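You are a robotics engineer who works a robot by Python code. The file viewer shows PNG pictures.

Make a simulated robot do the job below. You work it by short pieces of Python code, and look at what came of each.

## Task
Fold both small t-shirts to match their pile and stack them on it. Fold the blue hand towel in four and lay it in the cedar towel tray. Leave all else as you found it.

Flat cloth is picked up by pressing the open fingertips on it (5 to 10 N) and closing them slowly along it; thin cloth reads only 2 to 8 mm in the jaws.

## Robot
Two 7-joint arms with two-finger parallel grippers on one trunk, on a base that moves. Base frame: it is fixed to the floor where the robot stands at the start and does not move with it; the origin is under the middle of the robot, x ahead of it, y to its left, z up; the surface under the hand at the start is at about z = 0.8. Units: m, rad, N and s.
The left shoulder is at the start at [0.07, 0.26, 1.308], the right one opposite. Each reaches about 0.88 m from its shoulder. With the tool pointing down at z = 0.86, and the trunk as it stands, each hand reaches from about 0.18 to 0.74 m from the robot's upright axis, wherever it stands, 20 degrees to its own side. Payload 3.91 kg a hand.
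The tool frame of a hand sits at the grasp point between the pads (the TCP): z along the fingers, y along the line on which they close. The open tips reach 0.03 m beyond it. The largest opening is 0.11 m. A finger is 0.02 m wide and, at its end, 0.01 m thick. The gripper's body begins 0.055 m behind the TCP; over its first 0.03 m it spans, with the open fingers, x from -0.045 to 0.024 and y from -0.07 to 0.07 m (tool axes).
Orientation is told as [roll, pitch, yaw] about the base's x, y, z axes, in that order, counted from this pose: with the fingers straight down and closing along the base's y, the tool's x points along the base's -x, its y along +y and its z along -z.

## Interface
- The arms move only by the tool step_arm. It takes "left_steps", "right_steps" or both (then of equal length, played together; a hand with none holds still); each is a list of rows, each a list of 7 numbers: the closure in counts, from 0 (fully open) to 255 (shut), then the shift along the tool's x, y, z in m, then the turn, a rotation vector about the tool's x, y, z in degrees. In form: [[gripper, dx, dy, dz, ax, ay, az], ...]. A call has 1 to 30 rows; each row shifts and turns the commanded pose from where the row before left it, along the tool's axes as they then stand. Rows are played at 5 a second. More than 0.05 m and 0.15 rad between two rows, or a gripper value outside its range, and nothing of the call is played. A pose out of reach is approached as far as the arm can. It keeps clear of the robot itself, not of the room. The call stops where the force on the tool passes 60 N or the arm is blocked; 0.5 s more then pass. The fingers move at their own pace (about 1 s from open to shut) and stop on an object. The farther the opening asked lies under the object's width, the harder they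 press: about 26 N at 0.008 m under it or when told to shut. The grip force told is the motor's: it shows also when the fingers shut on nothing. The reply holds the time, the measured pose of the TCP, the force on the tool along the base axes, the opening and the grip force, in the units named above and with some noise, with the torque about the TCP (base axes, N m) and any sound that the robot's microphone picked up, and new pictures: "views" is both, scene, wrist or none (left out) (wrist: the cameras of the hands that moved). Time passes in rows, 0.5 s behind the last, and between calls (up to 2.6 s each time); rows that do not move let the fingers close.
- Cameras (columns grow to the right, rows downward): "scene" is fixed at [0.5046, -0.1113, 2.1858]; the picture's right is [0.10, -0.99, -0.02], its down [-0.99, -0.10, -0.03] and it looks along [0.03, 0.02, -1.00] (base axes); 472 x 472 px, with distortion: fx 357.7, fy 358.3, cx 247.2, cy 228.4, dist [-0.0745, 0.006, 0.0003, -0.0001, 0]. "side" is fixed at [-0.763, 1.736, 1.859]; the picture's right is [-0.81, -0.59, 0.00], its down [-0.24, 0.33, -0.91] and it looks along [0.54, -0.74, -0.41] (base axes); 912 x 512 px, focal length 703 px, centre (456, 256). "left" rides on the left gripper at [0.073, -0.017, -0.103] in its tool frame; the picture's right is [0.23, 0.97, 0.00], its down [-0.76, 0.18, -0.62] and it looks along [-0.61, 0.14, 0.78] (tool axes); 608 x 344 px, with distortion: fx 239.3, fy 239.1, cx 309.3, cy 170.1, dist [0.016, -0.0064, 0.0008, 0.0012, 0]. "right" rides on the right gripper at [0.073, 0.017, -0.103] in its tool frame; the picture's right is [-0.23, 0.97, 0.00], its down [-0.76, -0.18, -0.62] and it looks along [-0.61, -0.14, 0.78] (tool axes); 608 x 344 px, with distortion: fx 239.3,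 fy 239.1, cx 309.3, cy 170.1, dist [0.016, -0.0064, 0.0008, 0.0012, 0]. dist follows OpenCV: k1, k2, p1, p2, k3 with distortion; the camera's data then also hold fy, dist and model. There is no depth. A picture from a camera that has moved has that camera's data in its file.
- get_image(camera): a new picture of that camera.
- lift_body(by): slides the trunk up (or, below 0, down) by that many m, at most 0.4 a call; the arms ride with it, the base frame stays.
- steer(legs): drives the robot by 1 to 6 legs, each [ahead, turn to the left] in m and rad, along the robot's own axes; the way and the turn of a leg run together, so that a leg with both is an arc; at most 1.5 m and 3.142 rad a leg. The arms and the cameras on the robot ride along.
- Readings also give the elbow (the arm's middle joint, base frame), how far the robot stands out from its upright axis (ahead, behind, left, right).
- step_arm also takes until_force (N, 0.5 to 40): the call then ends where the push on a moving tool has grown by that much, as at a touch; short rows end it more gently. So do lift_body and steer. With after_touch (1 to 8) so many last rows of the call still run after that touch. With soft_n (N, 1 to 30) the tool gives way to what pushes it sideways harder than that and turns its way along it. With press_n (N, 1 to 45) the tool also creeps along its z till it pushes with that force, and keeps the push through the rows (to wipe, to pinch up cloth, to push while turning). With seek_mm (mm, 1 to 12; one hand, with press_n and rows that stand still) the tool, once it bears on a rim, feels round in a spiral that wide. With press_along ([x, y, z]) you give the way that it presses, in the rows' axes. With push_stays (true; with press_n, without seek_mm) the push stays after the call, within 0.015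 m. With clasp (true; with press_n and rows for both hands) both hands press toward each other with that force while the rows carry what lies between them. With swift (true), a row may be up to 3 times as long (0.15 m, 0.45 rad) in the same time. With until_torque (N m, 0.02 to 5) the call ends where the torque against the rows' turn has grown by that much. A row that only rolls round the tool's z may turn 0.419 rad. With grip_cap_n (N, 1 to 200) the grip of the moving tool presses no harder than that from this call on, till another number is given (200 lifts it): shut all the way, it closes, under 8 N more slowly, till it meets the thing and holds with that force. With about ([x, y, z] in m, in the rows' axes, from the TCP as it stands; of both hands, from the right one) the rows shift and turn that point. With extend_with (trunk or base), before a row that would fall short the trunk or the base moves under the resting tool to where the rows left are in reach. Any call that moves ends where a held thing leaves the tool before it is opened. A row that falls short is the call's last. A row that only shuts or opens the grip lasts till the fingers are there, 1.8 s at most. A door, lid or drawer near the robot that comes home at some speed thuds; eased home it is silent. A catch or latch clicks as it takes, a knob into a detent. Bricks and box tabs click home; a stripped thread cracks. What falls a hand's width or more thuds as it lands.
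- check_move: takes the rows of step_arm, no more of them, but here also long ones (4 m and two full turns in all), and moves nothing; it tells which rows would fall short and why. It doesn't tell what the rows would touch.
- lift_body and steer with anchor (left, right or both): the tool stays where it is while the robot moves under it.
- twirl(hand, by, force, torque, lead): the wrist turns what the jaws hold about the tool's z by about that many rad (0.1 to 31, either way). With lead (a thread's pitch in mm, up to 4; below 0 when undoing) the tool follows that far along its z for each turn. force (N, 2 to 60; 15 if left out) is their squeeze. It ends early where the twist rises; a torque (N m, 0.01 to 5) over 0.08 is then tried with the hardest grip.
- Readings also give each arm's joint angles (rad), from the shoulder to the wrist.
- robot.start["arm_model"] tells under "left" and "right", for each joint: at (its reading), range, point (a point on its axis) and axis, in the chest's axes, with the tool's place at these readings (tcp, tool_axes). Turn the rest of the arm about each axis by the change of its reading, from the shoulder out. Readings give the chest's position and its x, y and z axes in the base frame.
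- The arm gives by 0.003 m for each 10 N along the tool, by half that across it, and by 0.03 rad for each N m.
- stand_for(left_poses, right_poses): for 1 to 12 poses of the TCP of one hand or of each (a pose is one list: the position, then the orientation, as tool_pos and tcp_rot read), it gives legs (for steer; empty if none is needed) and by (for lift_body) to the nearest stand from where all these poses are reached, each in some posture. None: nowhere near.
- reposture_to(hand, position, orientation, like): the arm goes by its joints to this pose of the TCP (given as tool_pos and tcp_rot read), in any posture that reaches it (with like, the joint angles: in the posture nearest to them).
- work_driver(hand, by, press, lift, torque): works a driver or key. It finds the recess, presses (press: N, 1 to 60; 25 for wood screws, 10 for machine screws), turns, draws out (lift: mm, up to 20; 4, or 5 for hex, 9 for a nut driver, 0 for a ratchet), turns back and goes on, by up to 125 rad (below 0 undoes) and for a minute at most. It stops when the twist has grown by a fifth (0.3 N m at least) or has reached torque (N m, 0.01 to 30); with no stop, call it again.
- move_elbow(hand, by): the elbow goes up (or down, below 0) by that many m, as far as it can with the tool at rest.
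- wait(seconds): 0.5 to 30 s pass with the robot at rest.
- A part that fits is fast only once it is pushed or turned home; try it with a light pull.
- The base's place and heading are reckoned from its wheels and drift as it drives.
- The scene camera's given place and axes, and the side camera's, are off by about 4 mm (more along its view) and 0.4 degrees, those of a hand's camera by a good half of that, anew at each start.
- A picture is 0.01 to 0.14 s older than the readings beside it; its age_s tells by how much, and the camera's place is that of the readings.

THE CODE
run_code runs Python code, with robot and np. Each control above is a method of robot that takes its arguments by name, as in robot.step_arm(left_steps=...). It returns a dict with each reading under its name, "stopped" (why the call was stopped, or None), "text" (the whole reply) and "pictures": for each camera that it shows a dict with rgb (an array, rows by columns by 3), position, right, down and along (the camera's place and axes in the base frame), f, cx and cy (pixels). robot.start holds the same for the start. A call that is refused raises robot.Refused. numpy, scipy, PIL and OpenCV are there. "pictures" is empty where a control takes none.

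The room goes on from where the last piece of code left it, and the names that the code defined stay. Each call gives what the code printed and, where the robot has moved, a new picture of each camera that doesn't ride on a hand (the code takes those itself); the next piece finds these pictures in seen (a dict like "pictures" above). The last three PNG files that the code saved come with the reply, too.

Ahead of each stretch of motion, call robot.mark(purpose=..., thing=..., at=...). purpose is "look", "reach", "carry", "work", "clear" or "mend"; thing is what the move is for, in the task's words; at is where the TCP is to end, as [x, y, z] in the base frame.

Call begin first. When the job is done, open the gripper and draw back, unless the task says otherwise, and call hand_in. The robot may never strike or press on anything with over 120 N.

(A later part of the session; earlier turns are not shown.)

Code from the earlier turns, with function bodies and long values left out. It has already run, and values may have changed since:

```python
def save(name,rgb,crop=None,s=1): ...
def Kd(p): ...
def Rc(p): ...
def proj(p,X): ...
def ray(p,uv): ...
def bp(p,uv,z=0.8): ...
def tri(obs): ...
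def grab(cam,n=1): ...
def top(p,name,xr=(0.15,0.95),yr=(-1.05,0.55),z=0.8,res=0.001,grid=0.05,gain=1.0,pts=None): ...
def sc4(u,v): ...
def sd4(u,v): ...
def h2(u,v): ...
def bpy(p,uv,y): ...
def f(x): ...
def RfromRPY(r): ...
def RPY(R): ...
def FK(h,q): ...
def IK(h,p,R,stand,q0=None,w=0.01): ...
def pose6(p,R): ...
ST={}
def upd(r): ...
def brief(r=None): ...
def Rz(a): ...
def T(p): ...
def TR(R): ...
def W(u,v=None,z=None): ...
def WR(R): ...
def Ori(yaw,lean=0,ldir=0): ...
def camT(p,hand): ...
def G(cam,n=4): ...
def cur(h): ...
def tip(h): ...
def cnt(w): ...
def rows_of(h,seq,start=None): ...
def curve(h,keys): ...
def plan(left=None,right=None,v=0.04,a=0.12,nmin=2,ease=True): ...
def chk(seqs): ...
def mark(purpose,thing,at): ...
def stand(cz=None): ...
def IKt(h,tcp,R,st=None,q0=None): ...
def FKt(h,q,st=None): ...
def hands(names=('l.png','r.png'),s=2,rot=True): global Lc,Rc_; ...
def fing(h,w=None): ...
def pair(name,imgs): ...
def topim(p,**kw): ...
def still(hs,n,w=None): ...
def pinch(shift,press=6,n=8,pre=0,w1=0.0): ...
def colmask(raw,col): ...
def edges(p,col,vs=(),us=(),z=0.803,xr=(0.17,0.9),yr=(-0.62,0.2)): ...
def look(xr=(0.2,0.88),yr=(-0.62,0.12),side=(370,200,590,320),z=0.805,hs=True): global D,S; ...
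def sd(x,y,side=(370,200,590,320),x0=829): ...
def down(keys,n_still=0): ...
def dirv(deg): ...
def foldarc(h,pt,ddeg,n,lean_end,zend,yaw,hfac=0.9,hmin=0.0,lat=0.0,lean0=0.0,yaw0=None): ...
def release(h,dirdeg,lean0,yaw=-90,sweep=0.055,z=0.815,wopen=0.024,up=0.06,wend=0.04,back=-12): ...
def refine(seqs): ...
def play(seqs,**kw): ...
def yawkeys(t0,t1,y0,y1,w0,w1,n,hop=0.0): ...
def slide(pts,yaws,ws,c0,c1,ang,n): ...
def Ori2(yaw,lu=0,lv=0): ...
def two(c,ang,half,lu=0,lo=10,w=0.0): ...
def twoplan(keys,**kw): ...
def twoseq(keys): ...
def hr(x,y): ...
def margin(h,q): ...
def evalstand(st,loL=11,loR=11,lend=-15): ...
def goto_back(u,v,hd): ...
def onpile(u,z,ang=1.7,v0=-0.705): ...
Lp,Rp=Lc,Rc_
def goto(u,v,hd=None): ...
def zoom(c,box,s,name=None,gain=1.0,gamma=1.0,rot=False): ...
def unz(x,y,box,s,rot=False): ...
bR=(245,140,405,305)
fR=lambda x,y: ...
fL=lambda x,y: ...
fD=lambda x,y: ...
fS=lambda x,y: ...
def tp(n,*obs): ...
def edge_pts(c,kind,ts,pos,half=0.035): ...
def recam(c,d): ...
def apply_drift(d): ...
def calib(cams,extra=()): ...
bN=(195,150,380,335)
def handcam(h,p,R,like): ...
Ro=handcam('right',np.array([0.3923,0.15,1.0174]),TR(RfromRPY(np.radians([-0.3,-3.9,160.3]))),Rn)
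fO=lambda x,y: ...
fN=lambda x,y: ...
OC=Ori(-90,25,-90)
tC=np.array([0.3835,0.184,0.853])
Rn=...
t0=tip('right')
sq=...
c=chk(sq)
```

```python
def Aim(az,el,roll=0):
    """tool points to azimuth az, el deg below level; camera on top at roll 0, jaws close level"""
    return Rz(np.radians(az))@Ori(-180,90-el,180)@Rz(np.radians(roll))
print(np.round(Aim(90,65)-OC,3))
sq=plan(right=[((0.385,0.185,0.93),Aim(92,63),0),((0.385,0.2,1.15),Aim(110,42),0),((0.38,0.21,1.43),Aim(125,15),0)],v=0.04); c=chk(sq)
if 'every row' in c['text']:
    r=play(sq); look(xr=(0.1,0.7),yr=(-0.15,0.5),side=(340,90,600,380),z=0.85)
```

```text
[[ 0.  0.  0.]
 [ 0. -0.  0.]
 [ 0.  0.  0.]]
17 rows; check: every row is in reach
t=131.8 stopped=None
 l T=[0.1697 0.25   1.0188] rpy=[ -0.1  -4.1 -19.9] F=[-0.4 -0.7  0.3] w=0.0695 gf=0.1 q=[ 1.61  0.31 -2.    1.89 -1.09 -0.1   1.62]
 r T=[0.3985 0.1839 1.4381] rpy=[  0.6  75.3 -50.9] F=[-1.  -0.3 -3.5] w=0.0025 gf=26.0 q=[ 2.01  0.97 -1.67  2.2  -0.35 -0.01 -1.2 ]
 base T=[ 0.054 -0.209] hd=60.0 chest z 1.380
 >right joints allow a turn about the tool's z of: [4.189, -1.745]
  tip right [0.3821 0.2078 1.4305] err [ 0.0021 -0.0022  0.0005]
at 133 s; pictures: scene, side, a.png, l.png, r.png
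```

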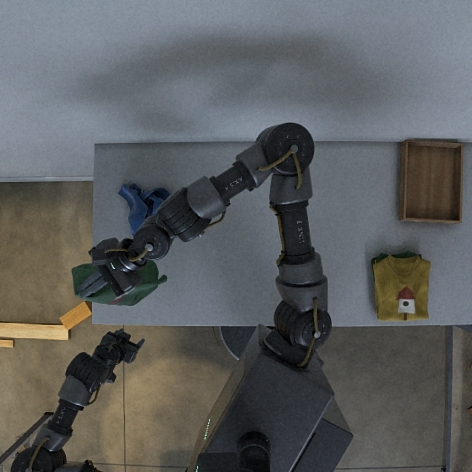

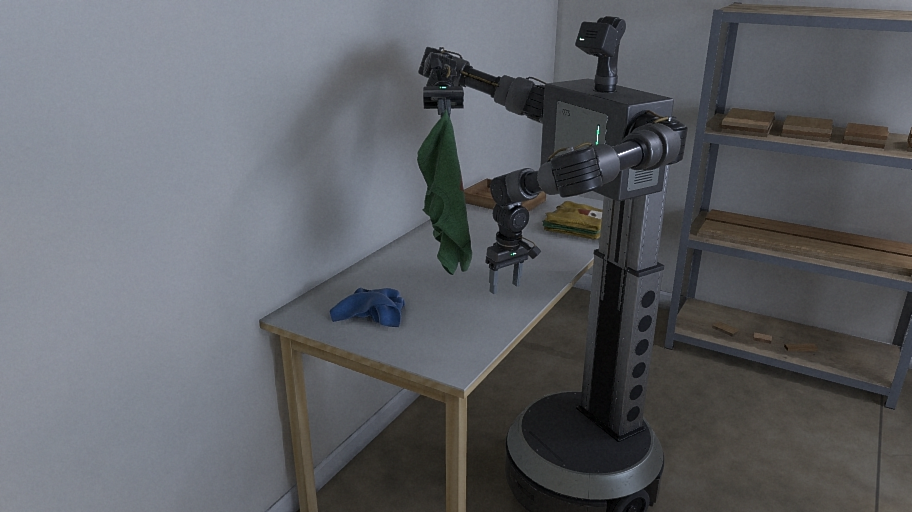

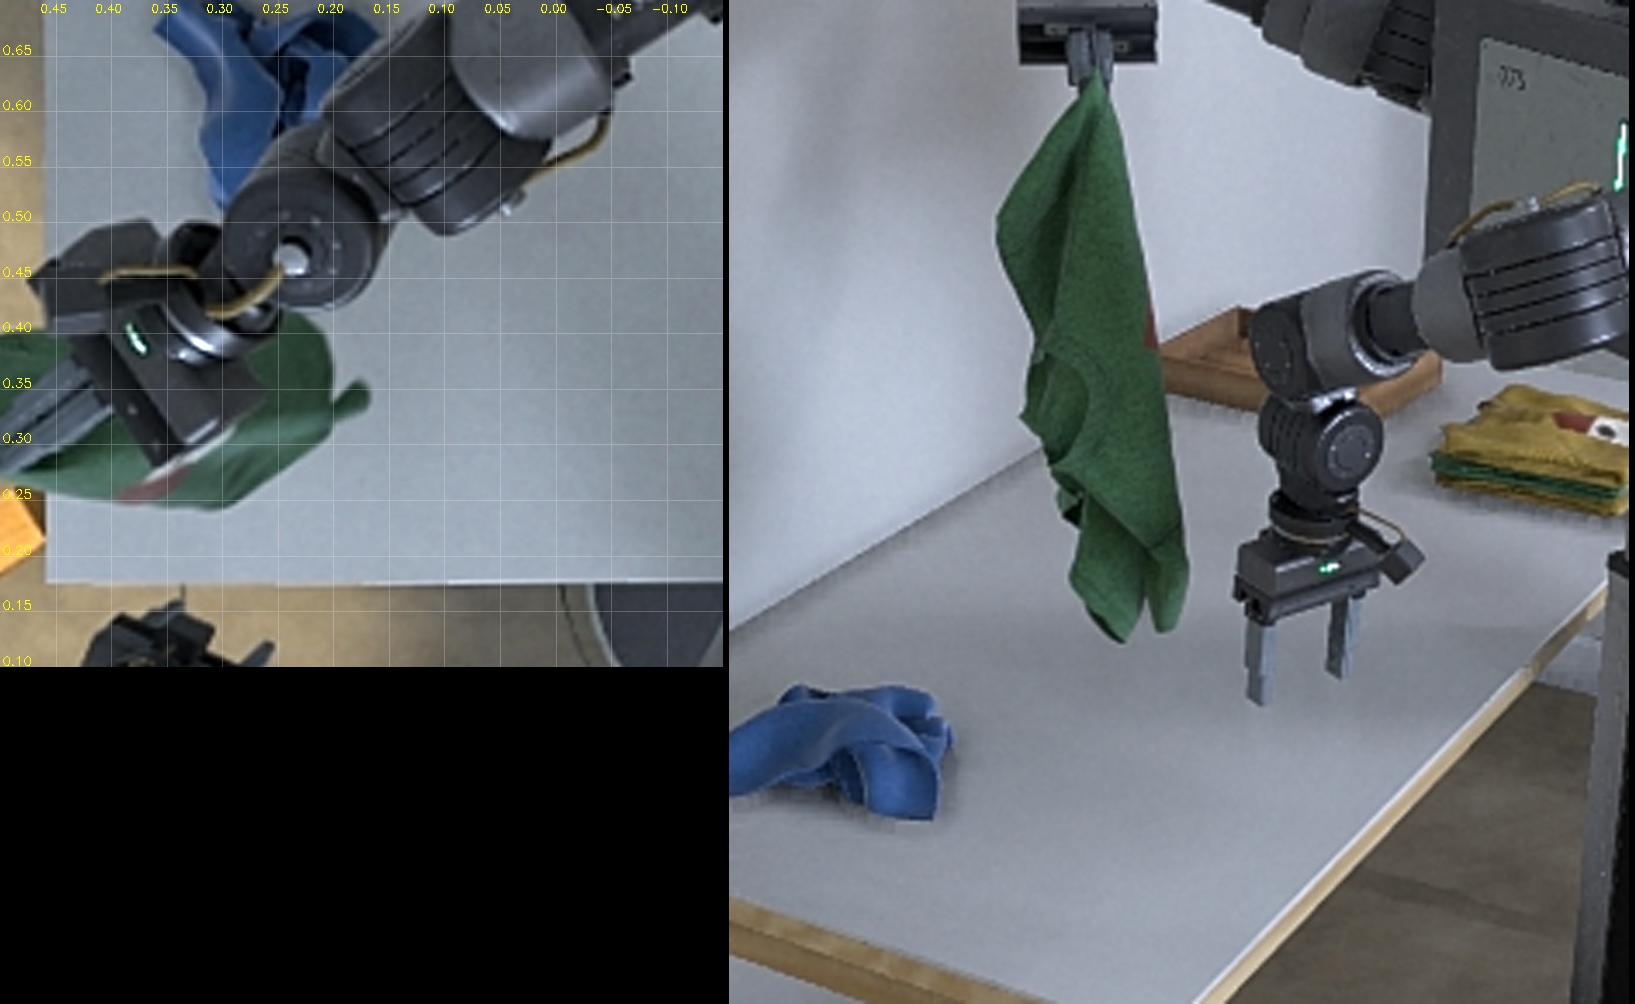

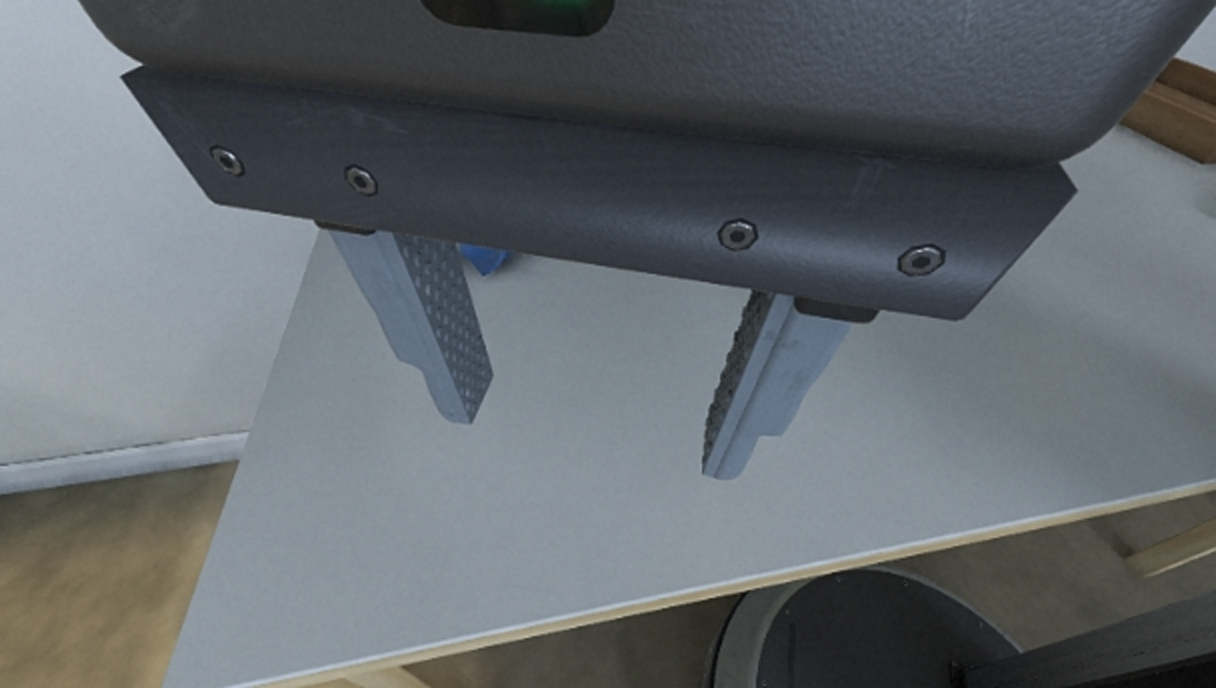

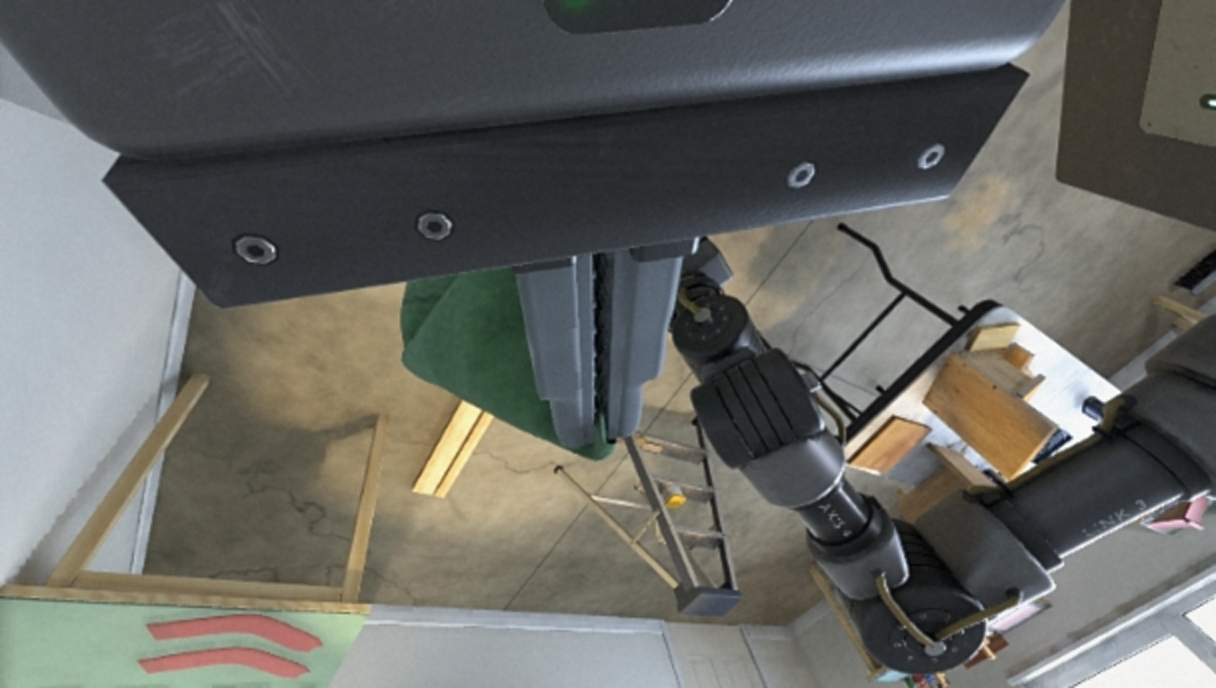

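```python
D=G('side',16); S=G('scene',8); bD=(400,100,490,285)
pair('a.png',[zoom(D,bD,6,gain=2.4,gamma=0.85),zoom(S,(60,240,180,320),7,gain=2.4,gamma=0.85)])
```

```text
at 135 s; pictures: a.png
```

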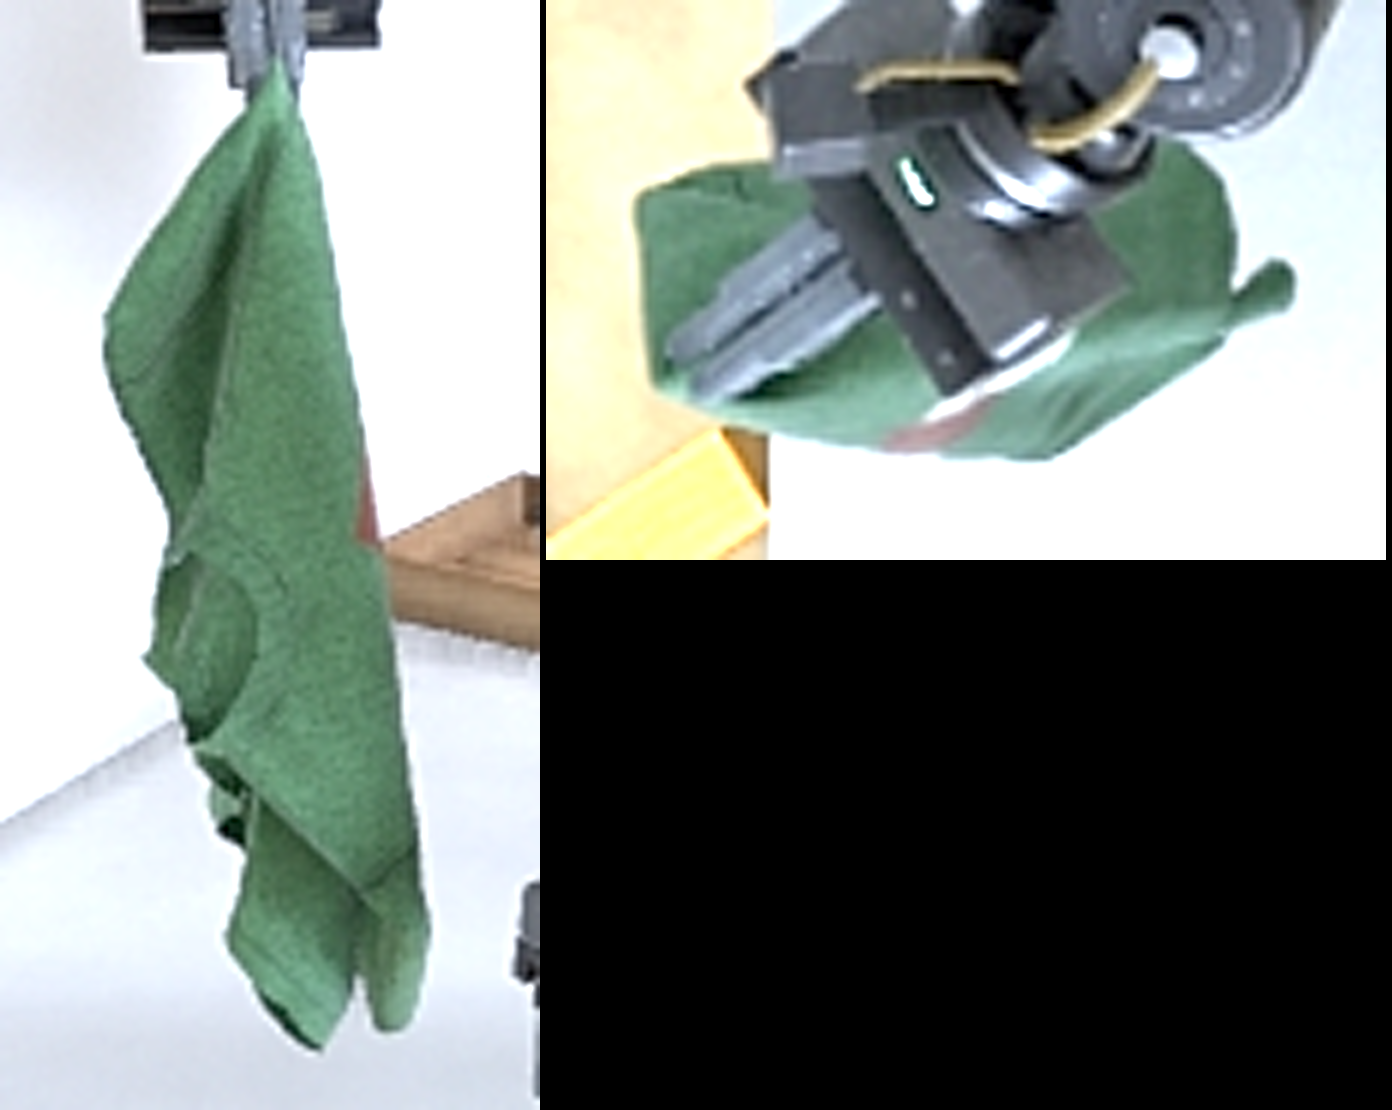

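```python
fD=lambda x,y:(D,unz(x,y,bD,6))
def bpl(c,uv,P,n):
    r=ray(c,uv)[0]; n=np.array(n,float); return c['position']+r*((np.array(P)-c['position'])@n)/(r@n)
nD=np.r_[D['along'][:2],0]
for n,q in dict(grip=(275,70),upsh=(110,365),colU=(175,560),colL=(195,745),sh=(365,895),cuff=(395,1030),hem=(320,1048)).items(): print(n,bpl(*fD(*q),(0.37,0.22,1),nD).round(3))
mark('reach','green t-shirt',(0.2,0.3,1.06))
sq=plan(left=[((0.21,0.31,1.05),Aim(-30,5),0.05)],a=0.14); c=chk(sq)
```

```text
grip [0.37  0.22  1.446]
upsh [0.435 0.258 1.312]
colU [0.411 0.244 1.218]
colL [0.404 0.24  1.127]
sh [0.335 0.199 1.05 ]
cuff [0.322 0.192 0.978]
hem [0.353 0.21  0.968]
24 rows; check: left hand would fall short: row 23 (row 23: joint 5, 7 at its end (1 is at the shoulder); short by 0.002 m and 0.105 rad; another posture of the arm reaches the last pose; with extend_with the robot looks for a place from which the rows are in reach)
at 135 s; pictures: scene, side
```

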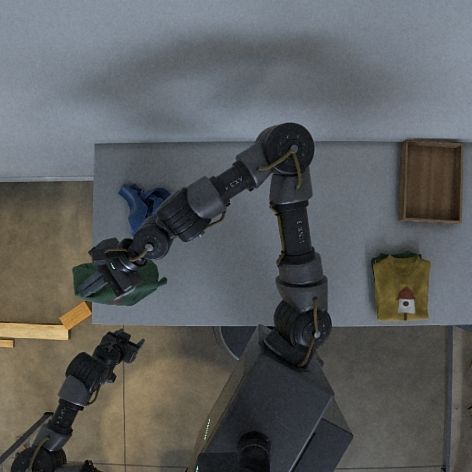

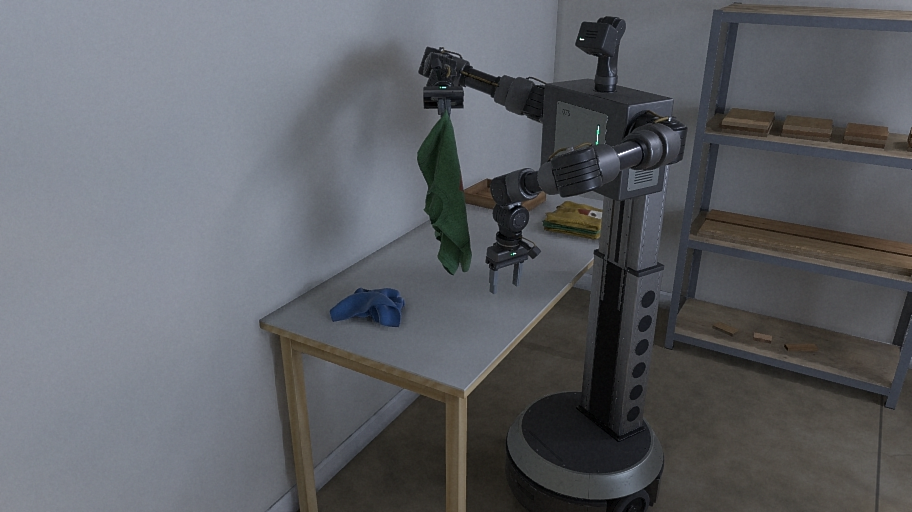

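```python
sq=plan(left=[((0.21,0.30,1.04),Aim(-30,8,180),0.05)],a=0.14); c=chk(sq)
if 'every row' in c['text']:
    r=play(sq); look(xr=(0.1,0.7),yr=(-0.15,0.5),side=(380,90,560,330),z=1.05)
```

```text
12 rows; check: every row is in reach
t=138.0 stopped=None
 l T=[0.184  0.3147 1.0442] rpy=[ -0.3 -81.9 -25.6] F=[-0.2 -0.5 -0.3] w=0.0495 gf=0.0 q=[ 1.04  0.76 -1.65  1.46 -0.11  0.81  0.91]
 r T=[0.3987 0.184  1.4378] rpy=[  0.6  75.3 -51. ] F=[-1.7 -0.1 -2.9] w=0.0025 gf=25.5 q=[ 2.01  0.97 -1.68  2.2  -0.35 -0.01 -1.2 ]
 base T=[ 0.054 -0.209] hd=60.0 chest z 1.380
 >left joints allow a turn about the tool's z of: [4.363, -2.793]
  tip left [0.2097 0.2999 1.04  ] err [-0.0003 -0.0001 -0.    ]
at 138 s; pictures: scene, side, a.png, l.png, r.png
```

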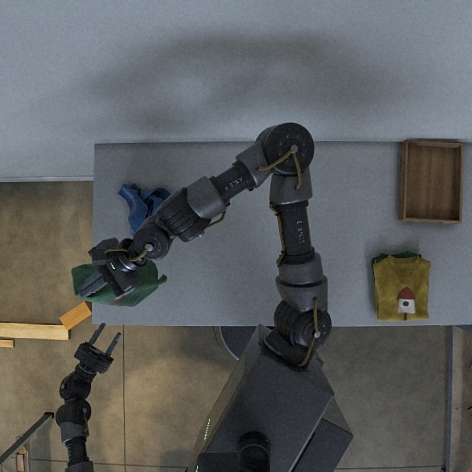

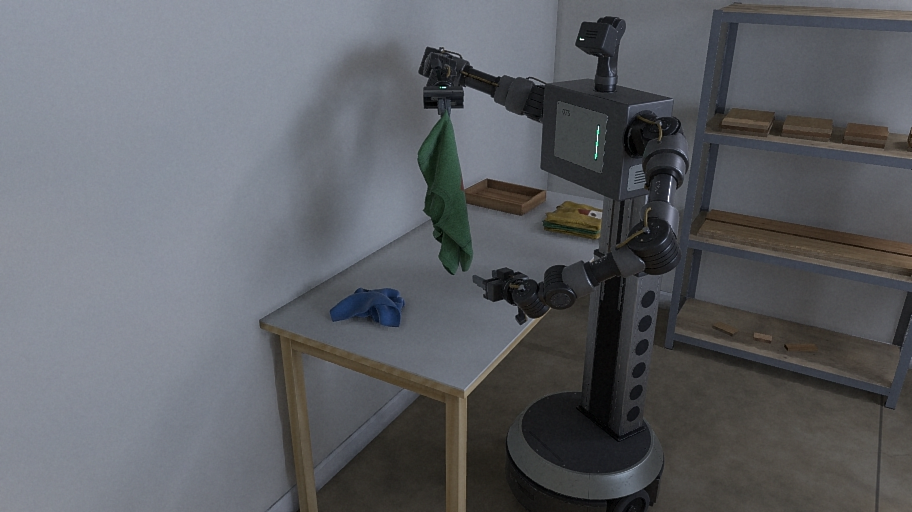

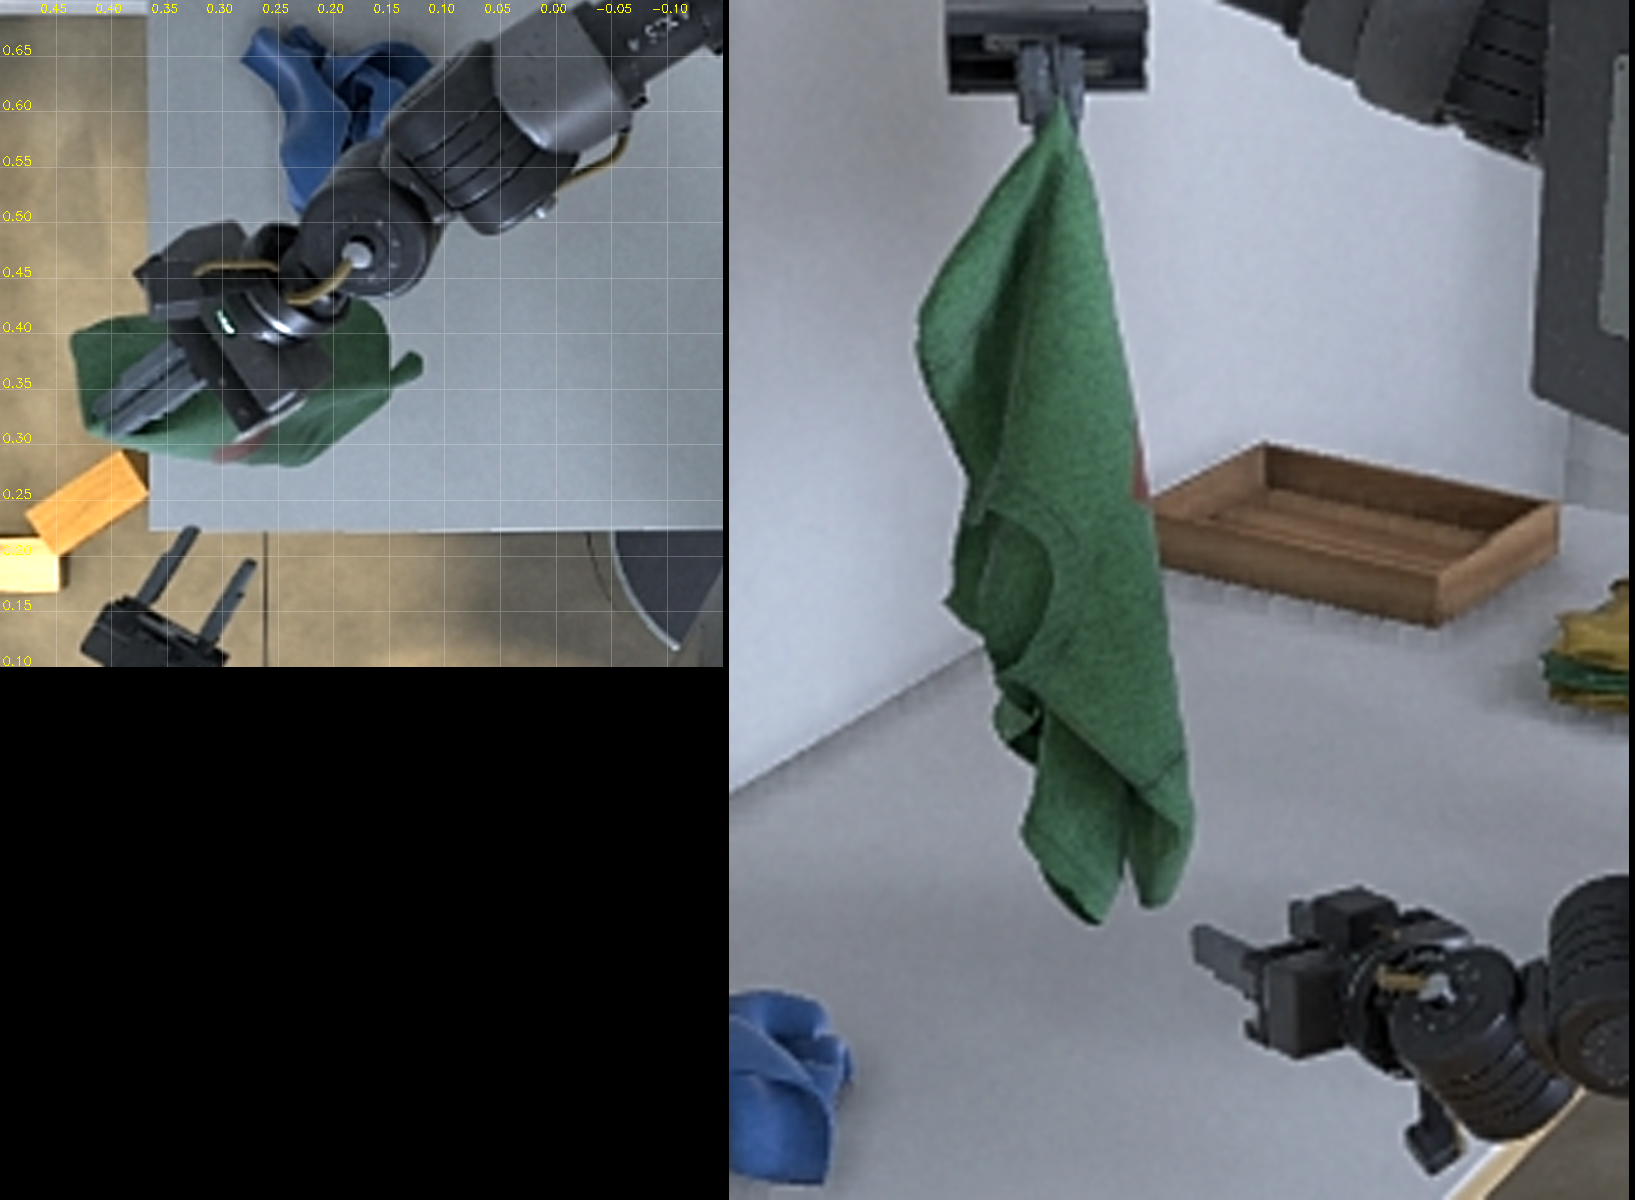

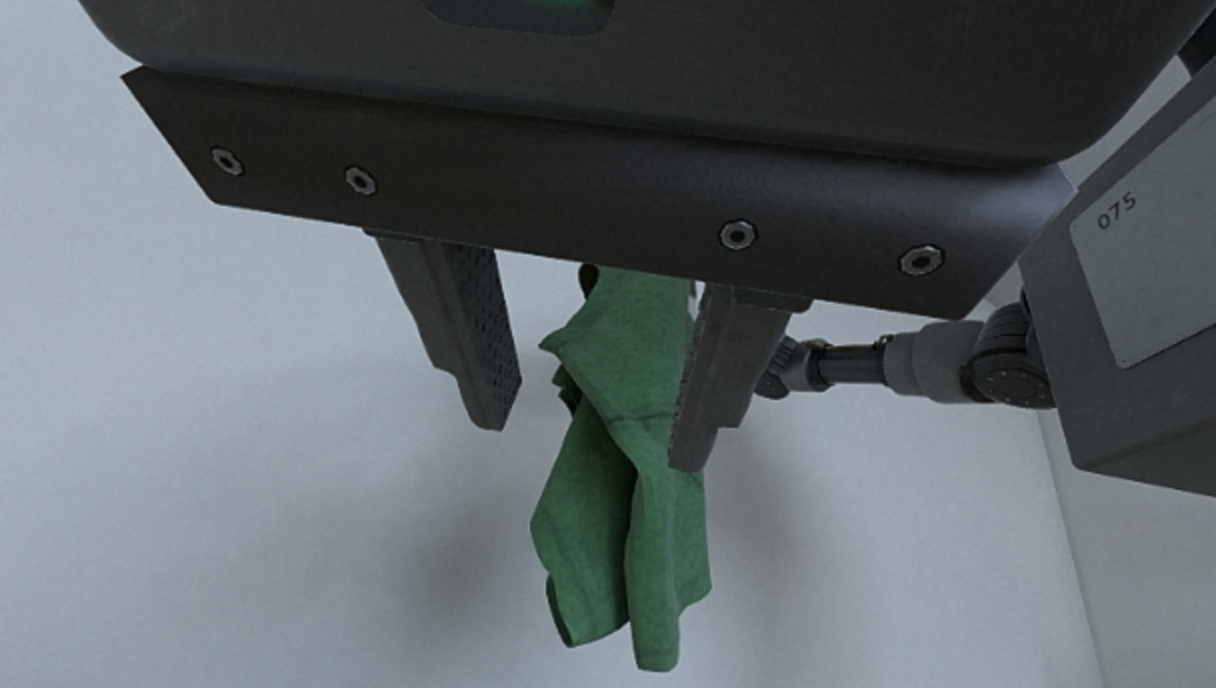

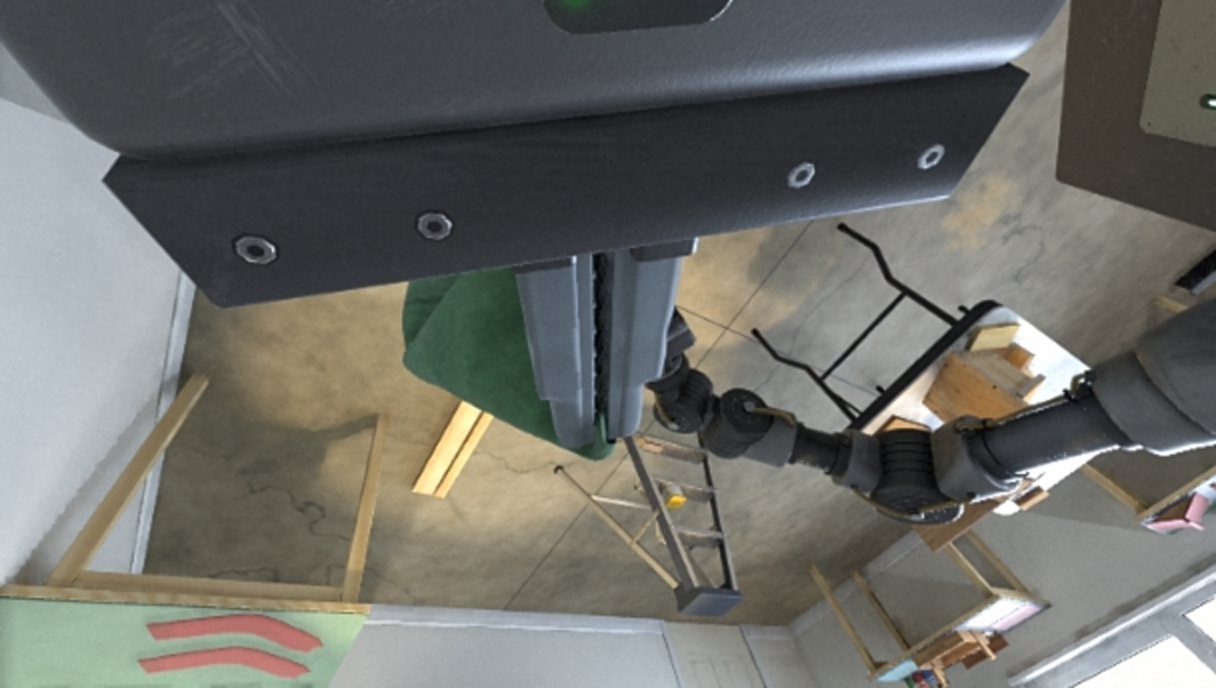

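```python
D=G('side',12); Lc=G('left',10); bD=(415,195,485,280); bL=(245,125,375,340)
pair('a.png',[zoom(D,bD,12,gain=2.4,gamma=0.85),zoom(Lc,bL,5,gain=2.4,gamma=0.85,rot=True)])
```

```text
at 138 s; pictures: a.png
```

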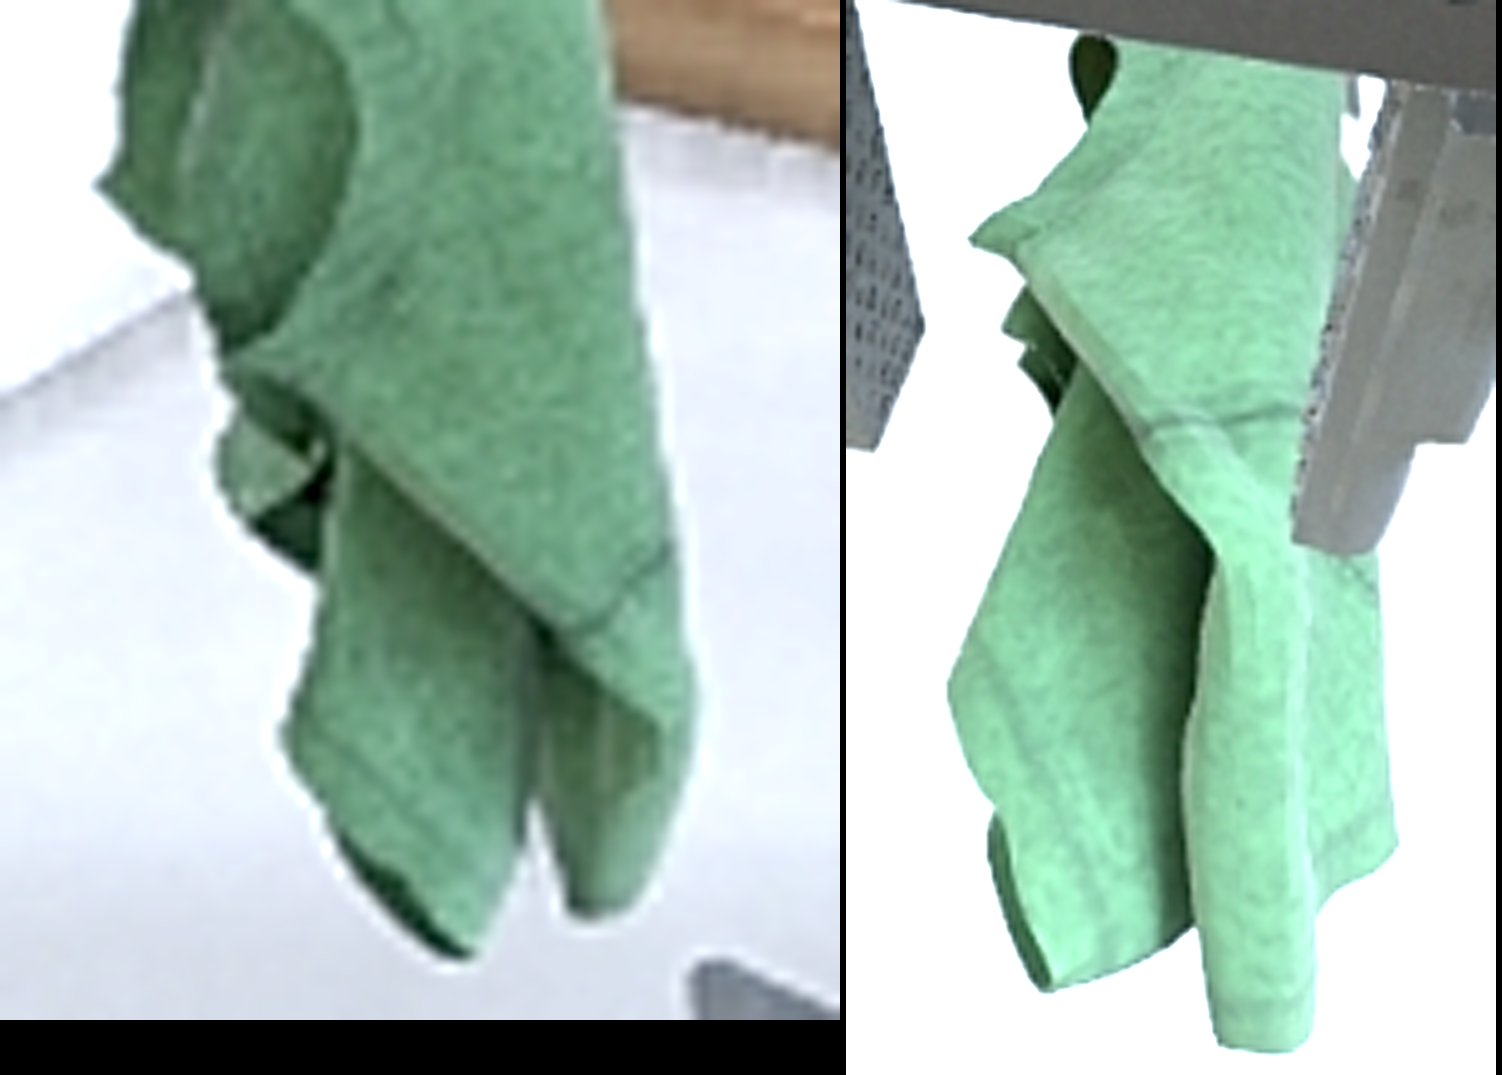

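```python
fD=lambda x,y:(D,unz(x,y,bD,12)); fL=lambda x,y:(Lc,unz(x-846,y,bL,5,True))
Pc=tp('collar tip',fD(222,365),fL(968,238)); Ps=tp('shoulder',fD(568,640),fL(1143,438)); Pk=tp('kink',fD(660,720),fL(1215,548)); tp('cuff',fD(595,915),fL(1250,1050)); tp('hem',fD(470,958),fL(1050,990)); tp('hem2',fD(282,735),fL(948,690))
Pa=tp('armhole',fD(668,545),fL(1275,410)); tp('neck',fD(355,120),fL(1115,60))
n=np.cross(Pc-Ps,Pa-Ps); print(n/np.linalg.norm(n),np.linalg.norm(Pc-Ps))
```

```text
collar tip [0.371 0.288 1.145] [[-0.2, 0.2], [-0.5, 0.2]]
shoulder [0.299 0.254 1.08 ] [[-0.2, 0.2], [-0.6, 0.3]]
kink [0.283 0.24  1.058] [[-0.3, 0.3], [-1.1, 0.6]]
cuff [0.331 0.184 0.974] [[0.0, -0.0], [0.0, -0.0]]
hem [0.342 0.226 0.976] [[-0.2, 0.3], [-0.9, 0.8]]
hem2 [0.381 0.251 1.034] [[-0.8, 1.1], [-2.6, 1.8]]
armhole [0.289 0.227 1.095] [[-0.7, 0.4], [-1.8, 0.8]]
neck [0.345 0.27  1.205] [[0.1, -0.1], [0.3, -0.1]]
[ 0.69357347 -0.53485211 -0.48258581] 0.10293010728169975
at 138 s; pictures: none, as the robot has not moved
```

```python
OS=Aim(-70,3,180); tS=np.array([0.304,0.234,1.088])
sq=plan(left=[(tS-0.075*OS[:,2]+[-0.012,0,-0.005],Aim(-62,4,180),0.045),(tS-0.04*OS[:,2],OS,0.045),(tS,OS,0.045)],v=0.025); c=chk(sq)
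if 'every row' in c['text']:
    mark('reach','green t-shirt',tS-0.03*OS[:,2]); r=play(sq); look(xr=(0.1,0.7),yr=(-0.15,0.5),side=(380,150,560,330),z=1.09)
```

```text
10 rows; check: every row is in reach
t=140.5 stopped=None
 l T=[0.2931 0.2611 1.0904] rpy=[  0.1 -87.2 -65.9] F=[-0.3 -0.5 -0.3] w=0.0464 gf=0.0 q=[ 1.28  0.17 -1.94  0.81 -0.22  1.58  0.85]
 r T=[0.399  0.1839 1.4376] rpy=[ -1.1  75.5 -52.2] F=[-1.5 -0.1 -3.3] w=0.0025 gf=25.8 q=[ 2.01  0.97 -1.67  2.2  -0.34  0.   -1.21]
 base T=[ 0.054 -0.209] hd=60.0 chest z 1.380
 >left joints allow a turn about the tool's z of: [4.363, -1.92]
  tip left [0.3034 0.233  1.0889] err [-0.0006 -0.001   0.0009]
at 142 s; pictures: scene, side, a.png, l.png, r.png
```

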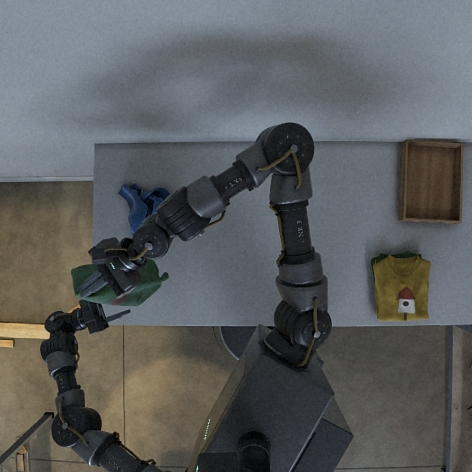

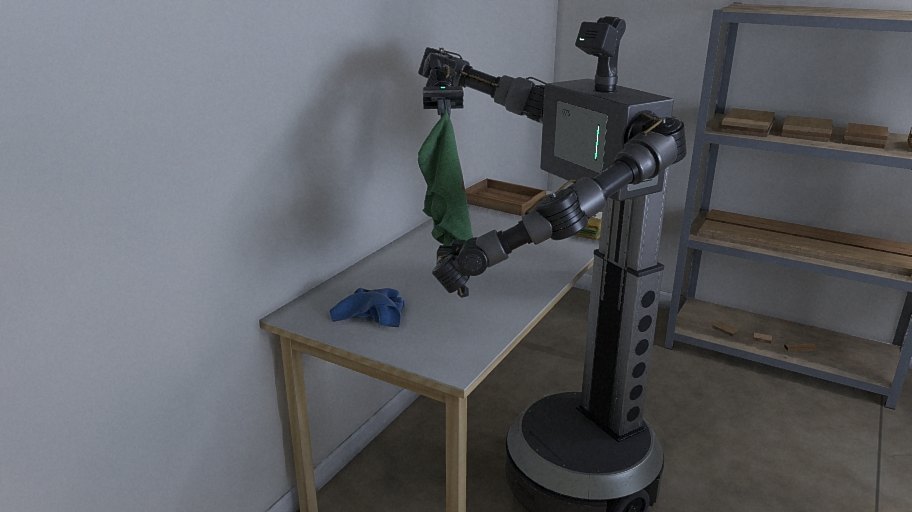

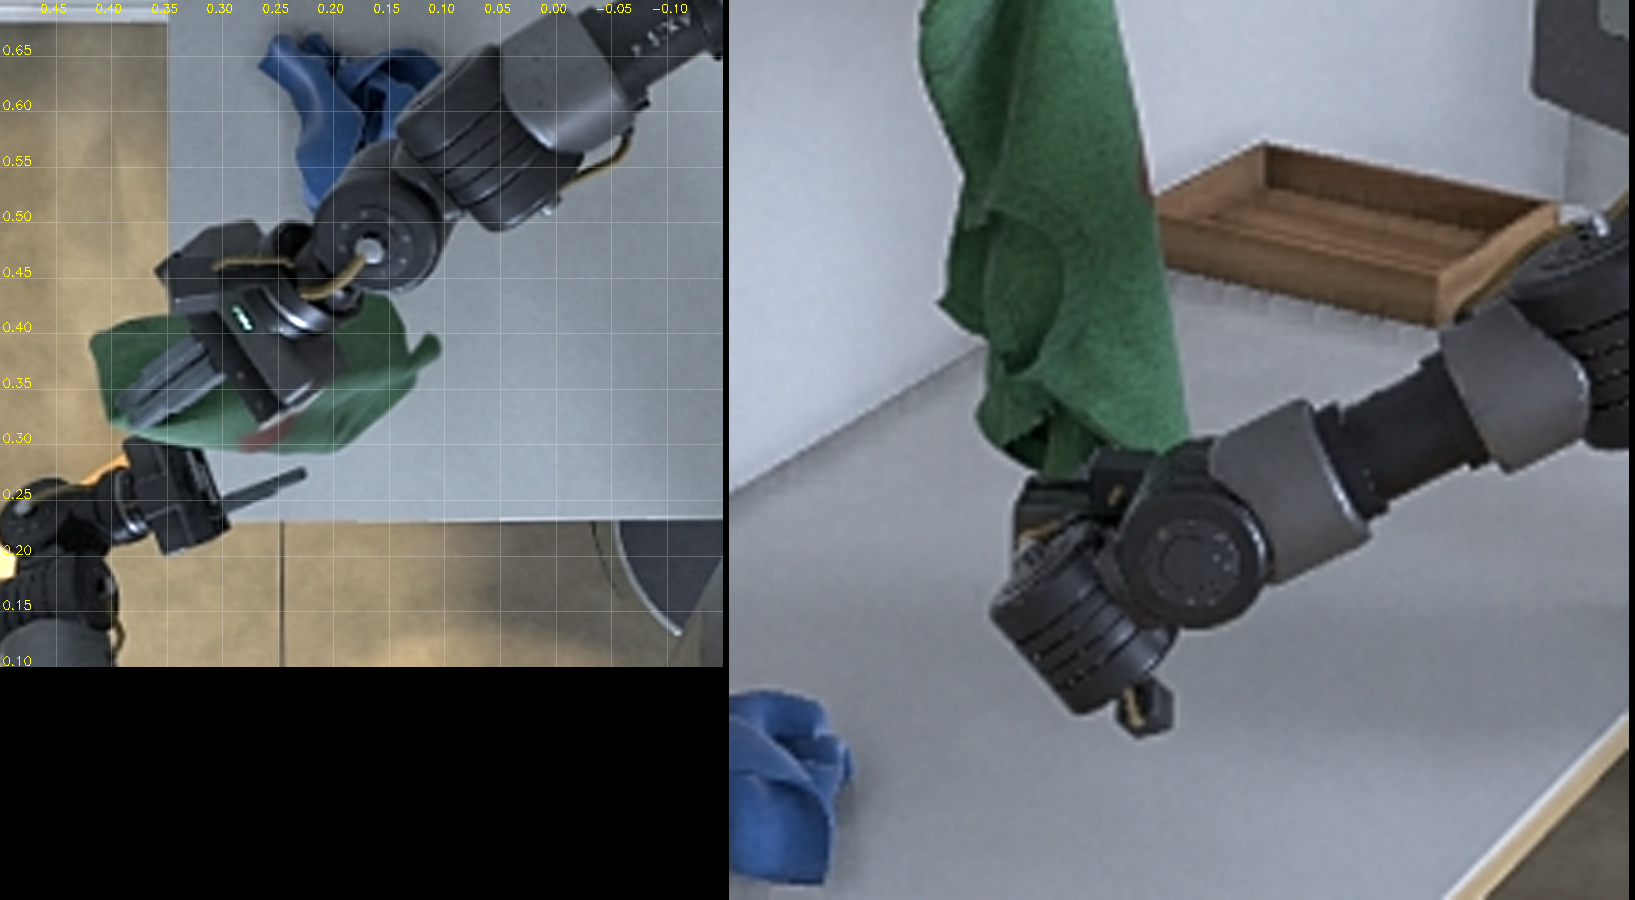

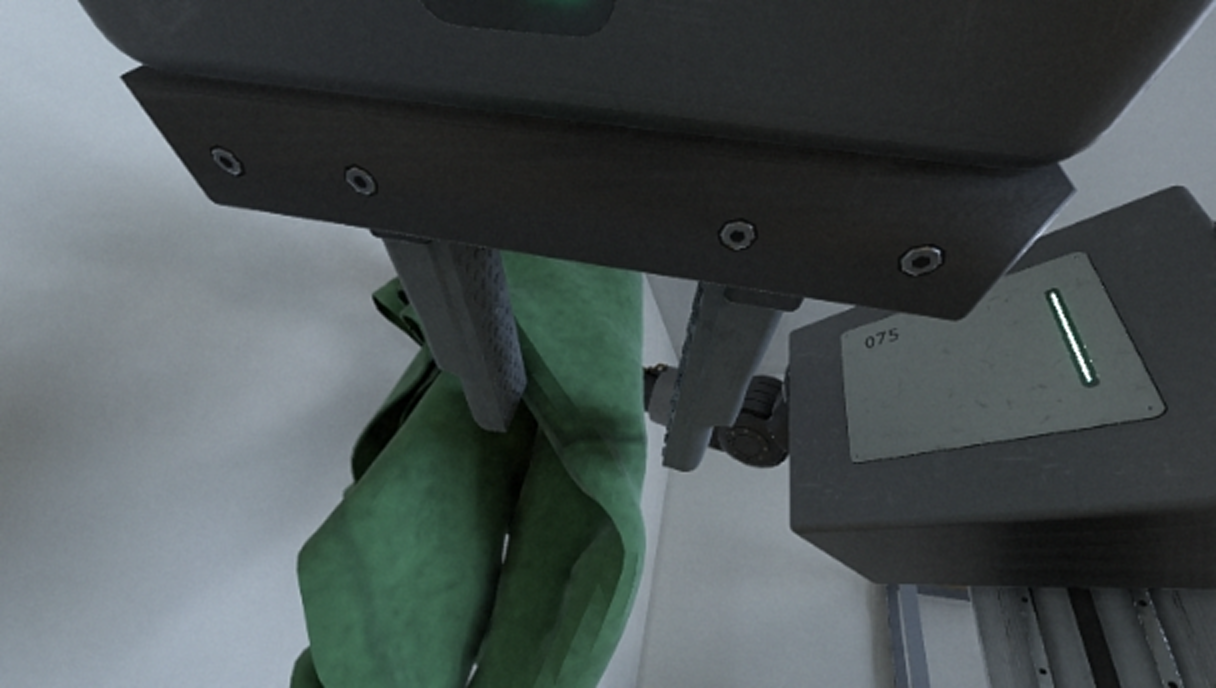

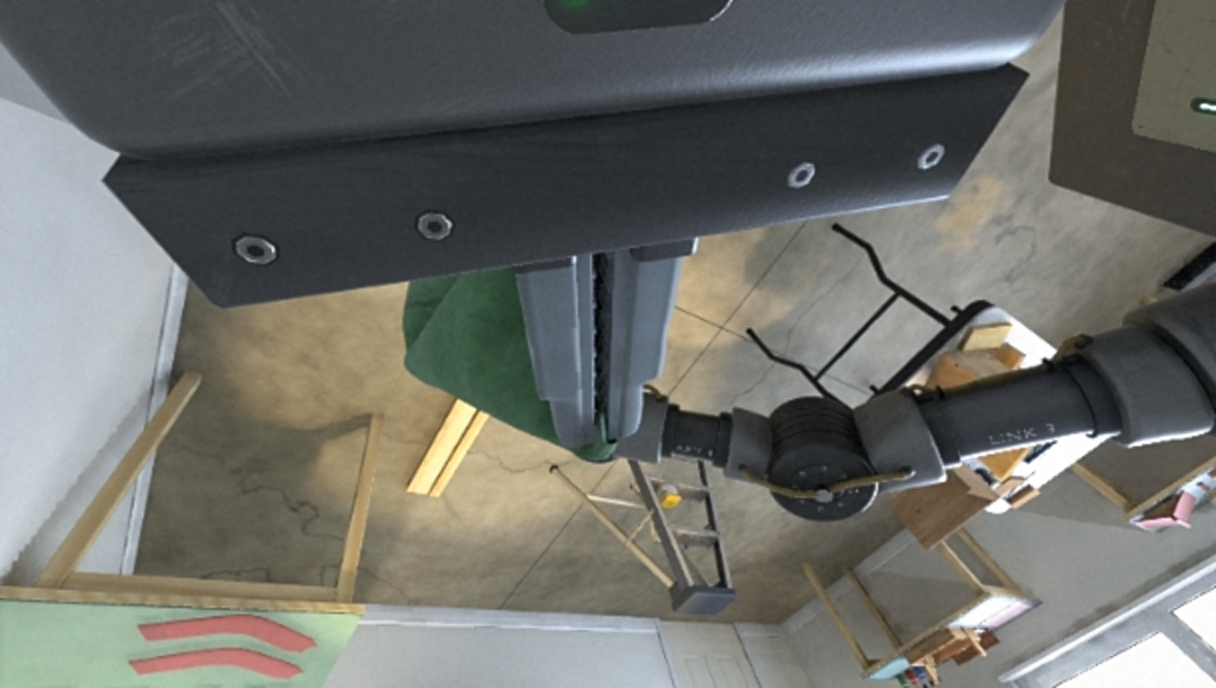

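```python
t0=tip('left')
r=play({'left':[(t0+0.006*OS[:,2],OS,0.042),(t0+0.01*OS[:,2],OS,0.03),(t0+0.011*OS[:,2],OS,0.015),(t0+0.011*OS[:,2],OS,0.0),(t0+0.011*OS[:,2],OS,0.0)]})
hands()
```

```text
t=143.4 stopped=None
 l T=[0.2975 0.2517 1.0891] rpy=[  1.4 -87.  -67.7] F=[-0.3 -0.4 -0.5] w=0.0020 gf=25.5 q=[ 1.28  0.16 -1.94  0.84 -0.22  1.56  0.85]
 r T=[0.3989 0.1841 1.4375] rpy=[ -1.1  75.5 -52.2] F=[-1.3  0.  -3.4] w=0.0025 gf=26.7 q=[ 2.01  0.97 -1.67  2.2  -0.34  0.   -1.21]
 base T=[ 0.054 -0.209] hd=60.0 chest z 1.380
 >left joints allow a turn about the tool's z of: [4.363, -2.094]
  tip left [0.3076 0.2234 1.0875] err [ 0.0004  0.0008 -0.0008]
at 144 s; pictures: scene, side, l.png, r.png
```

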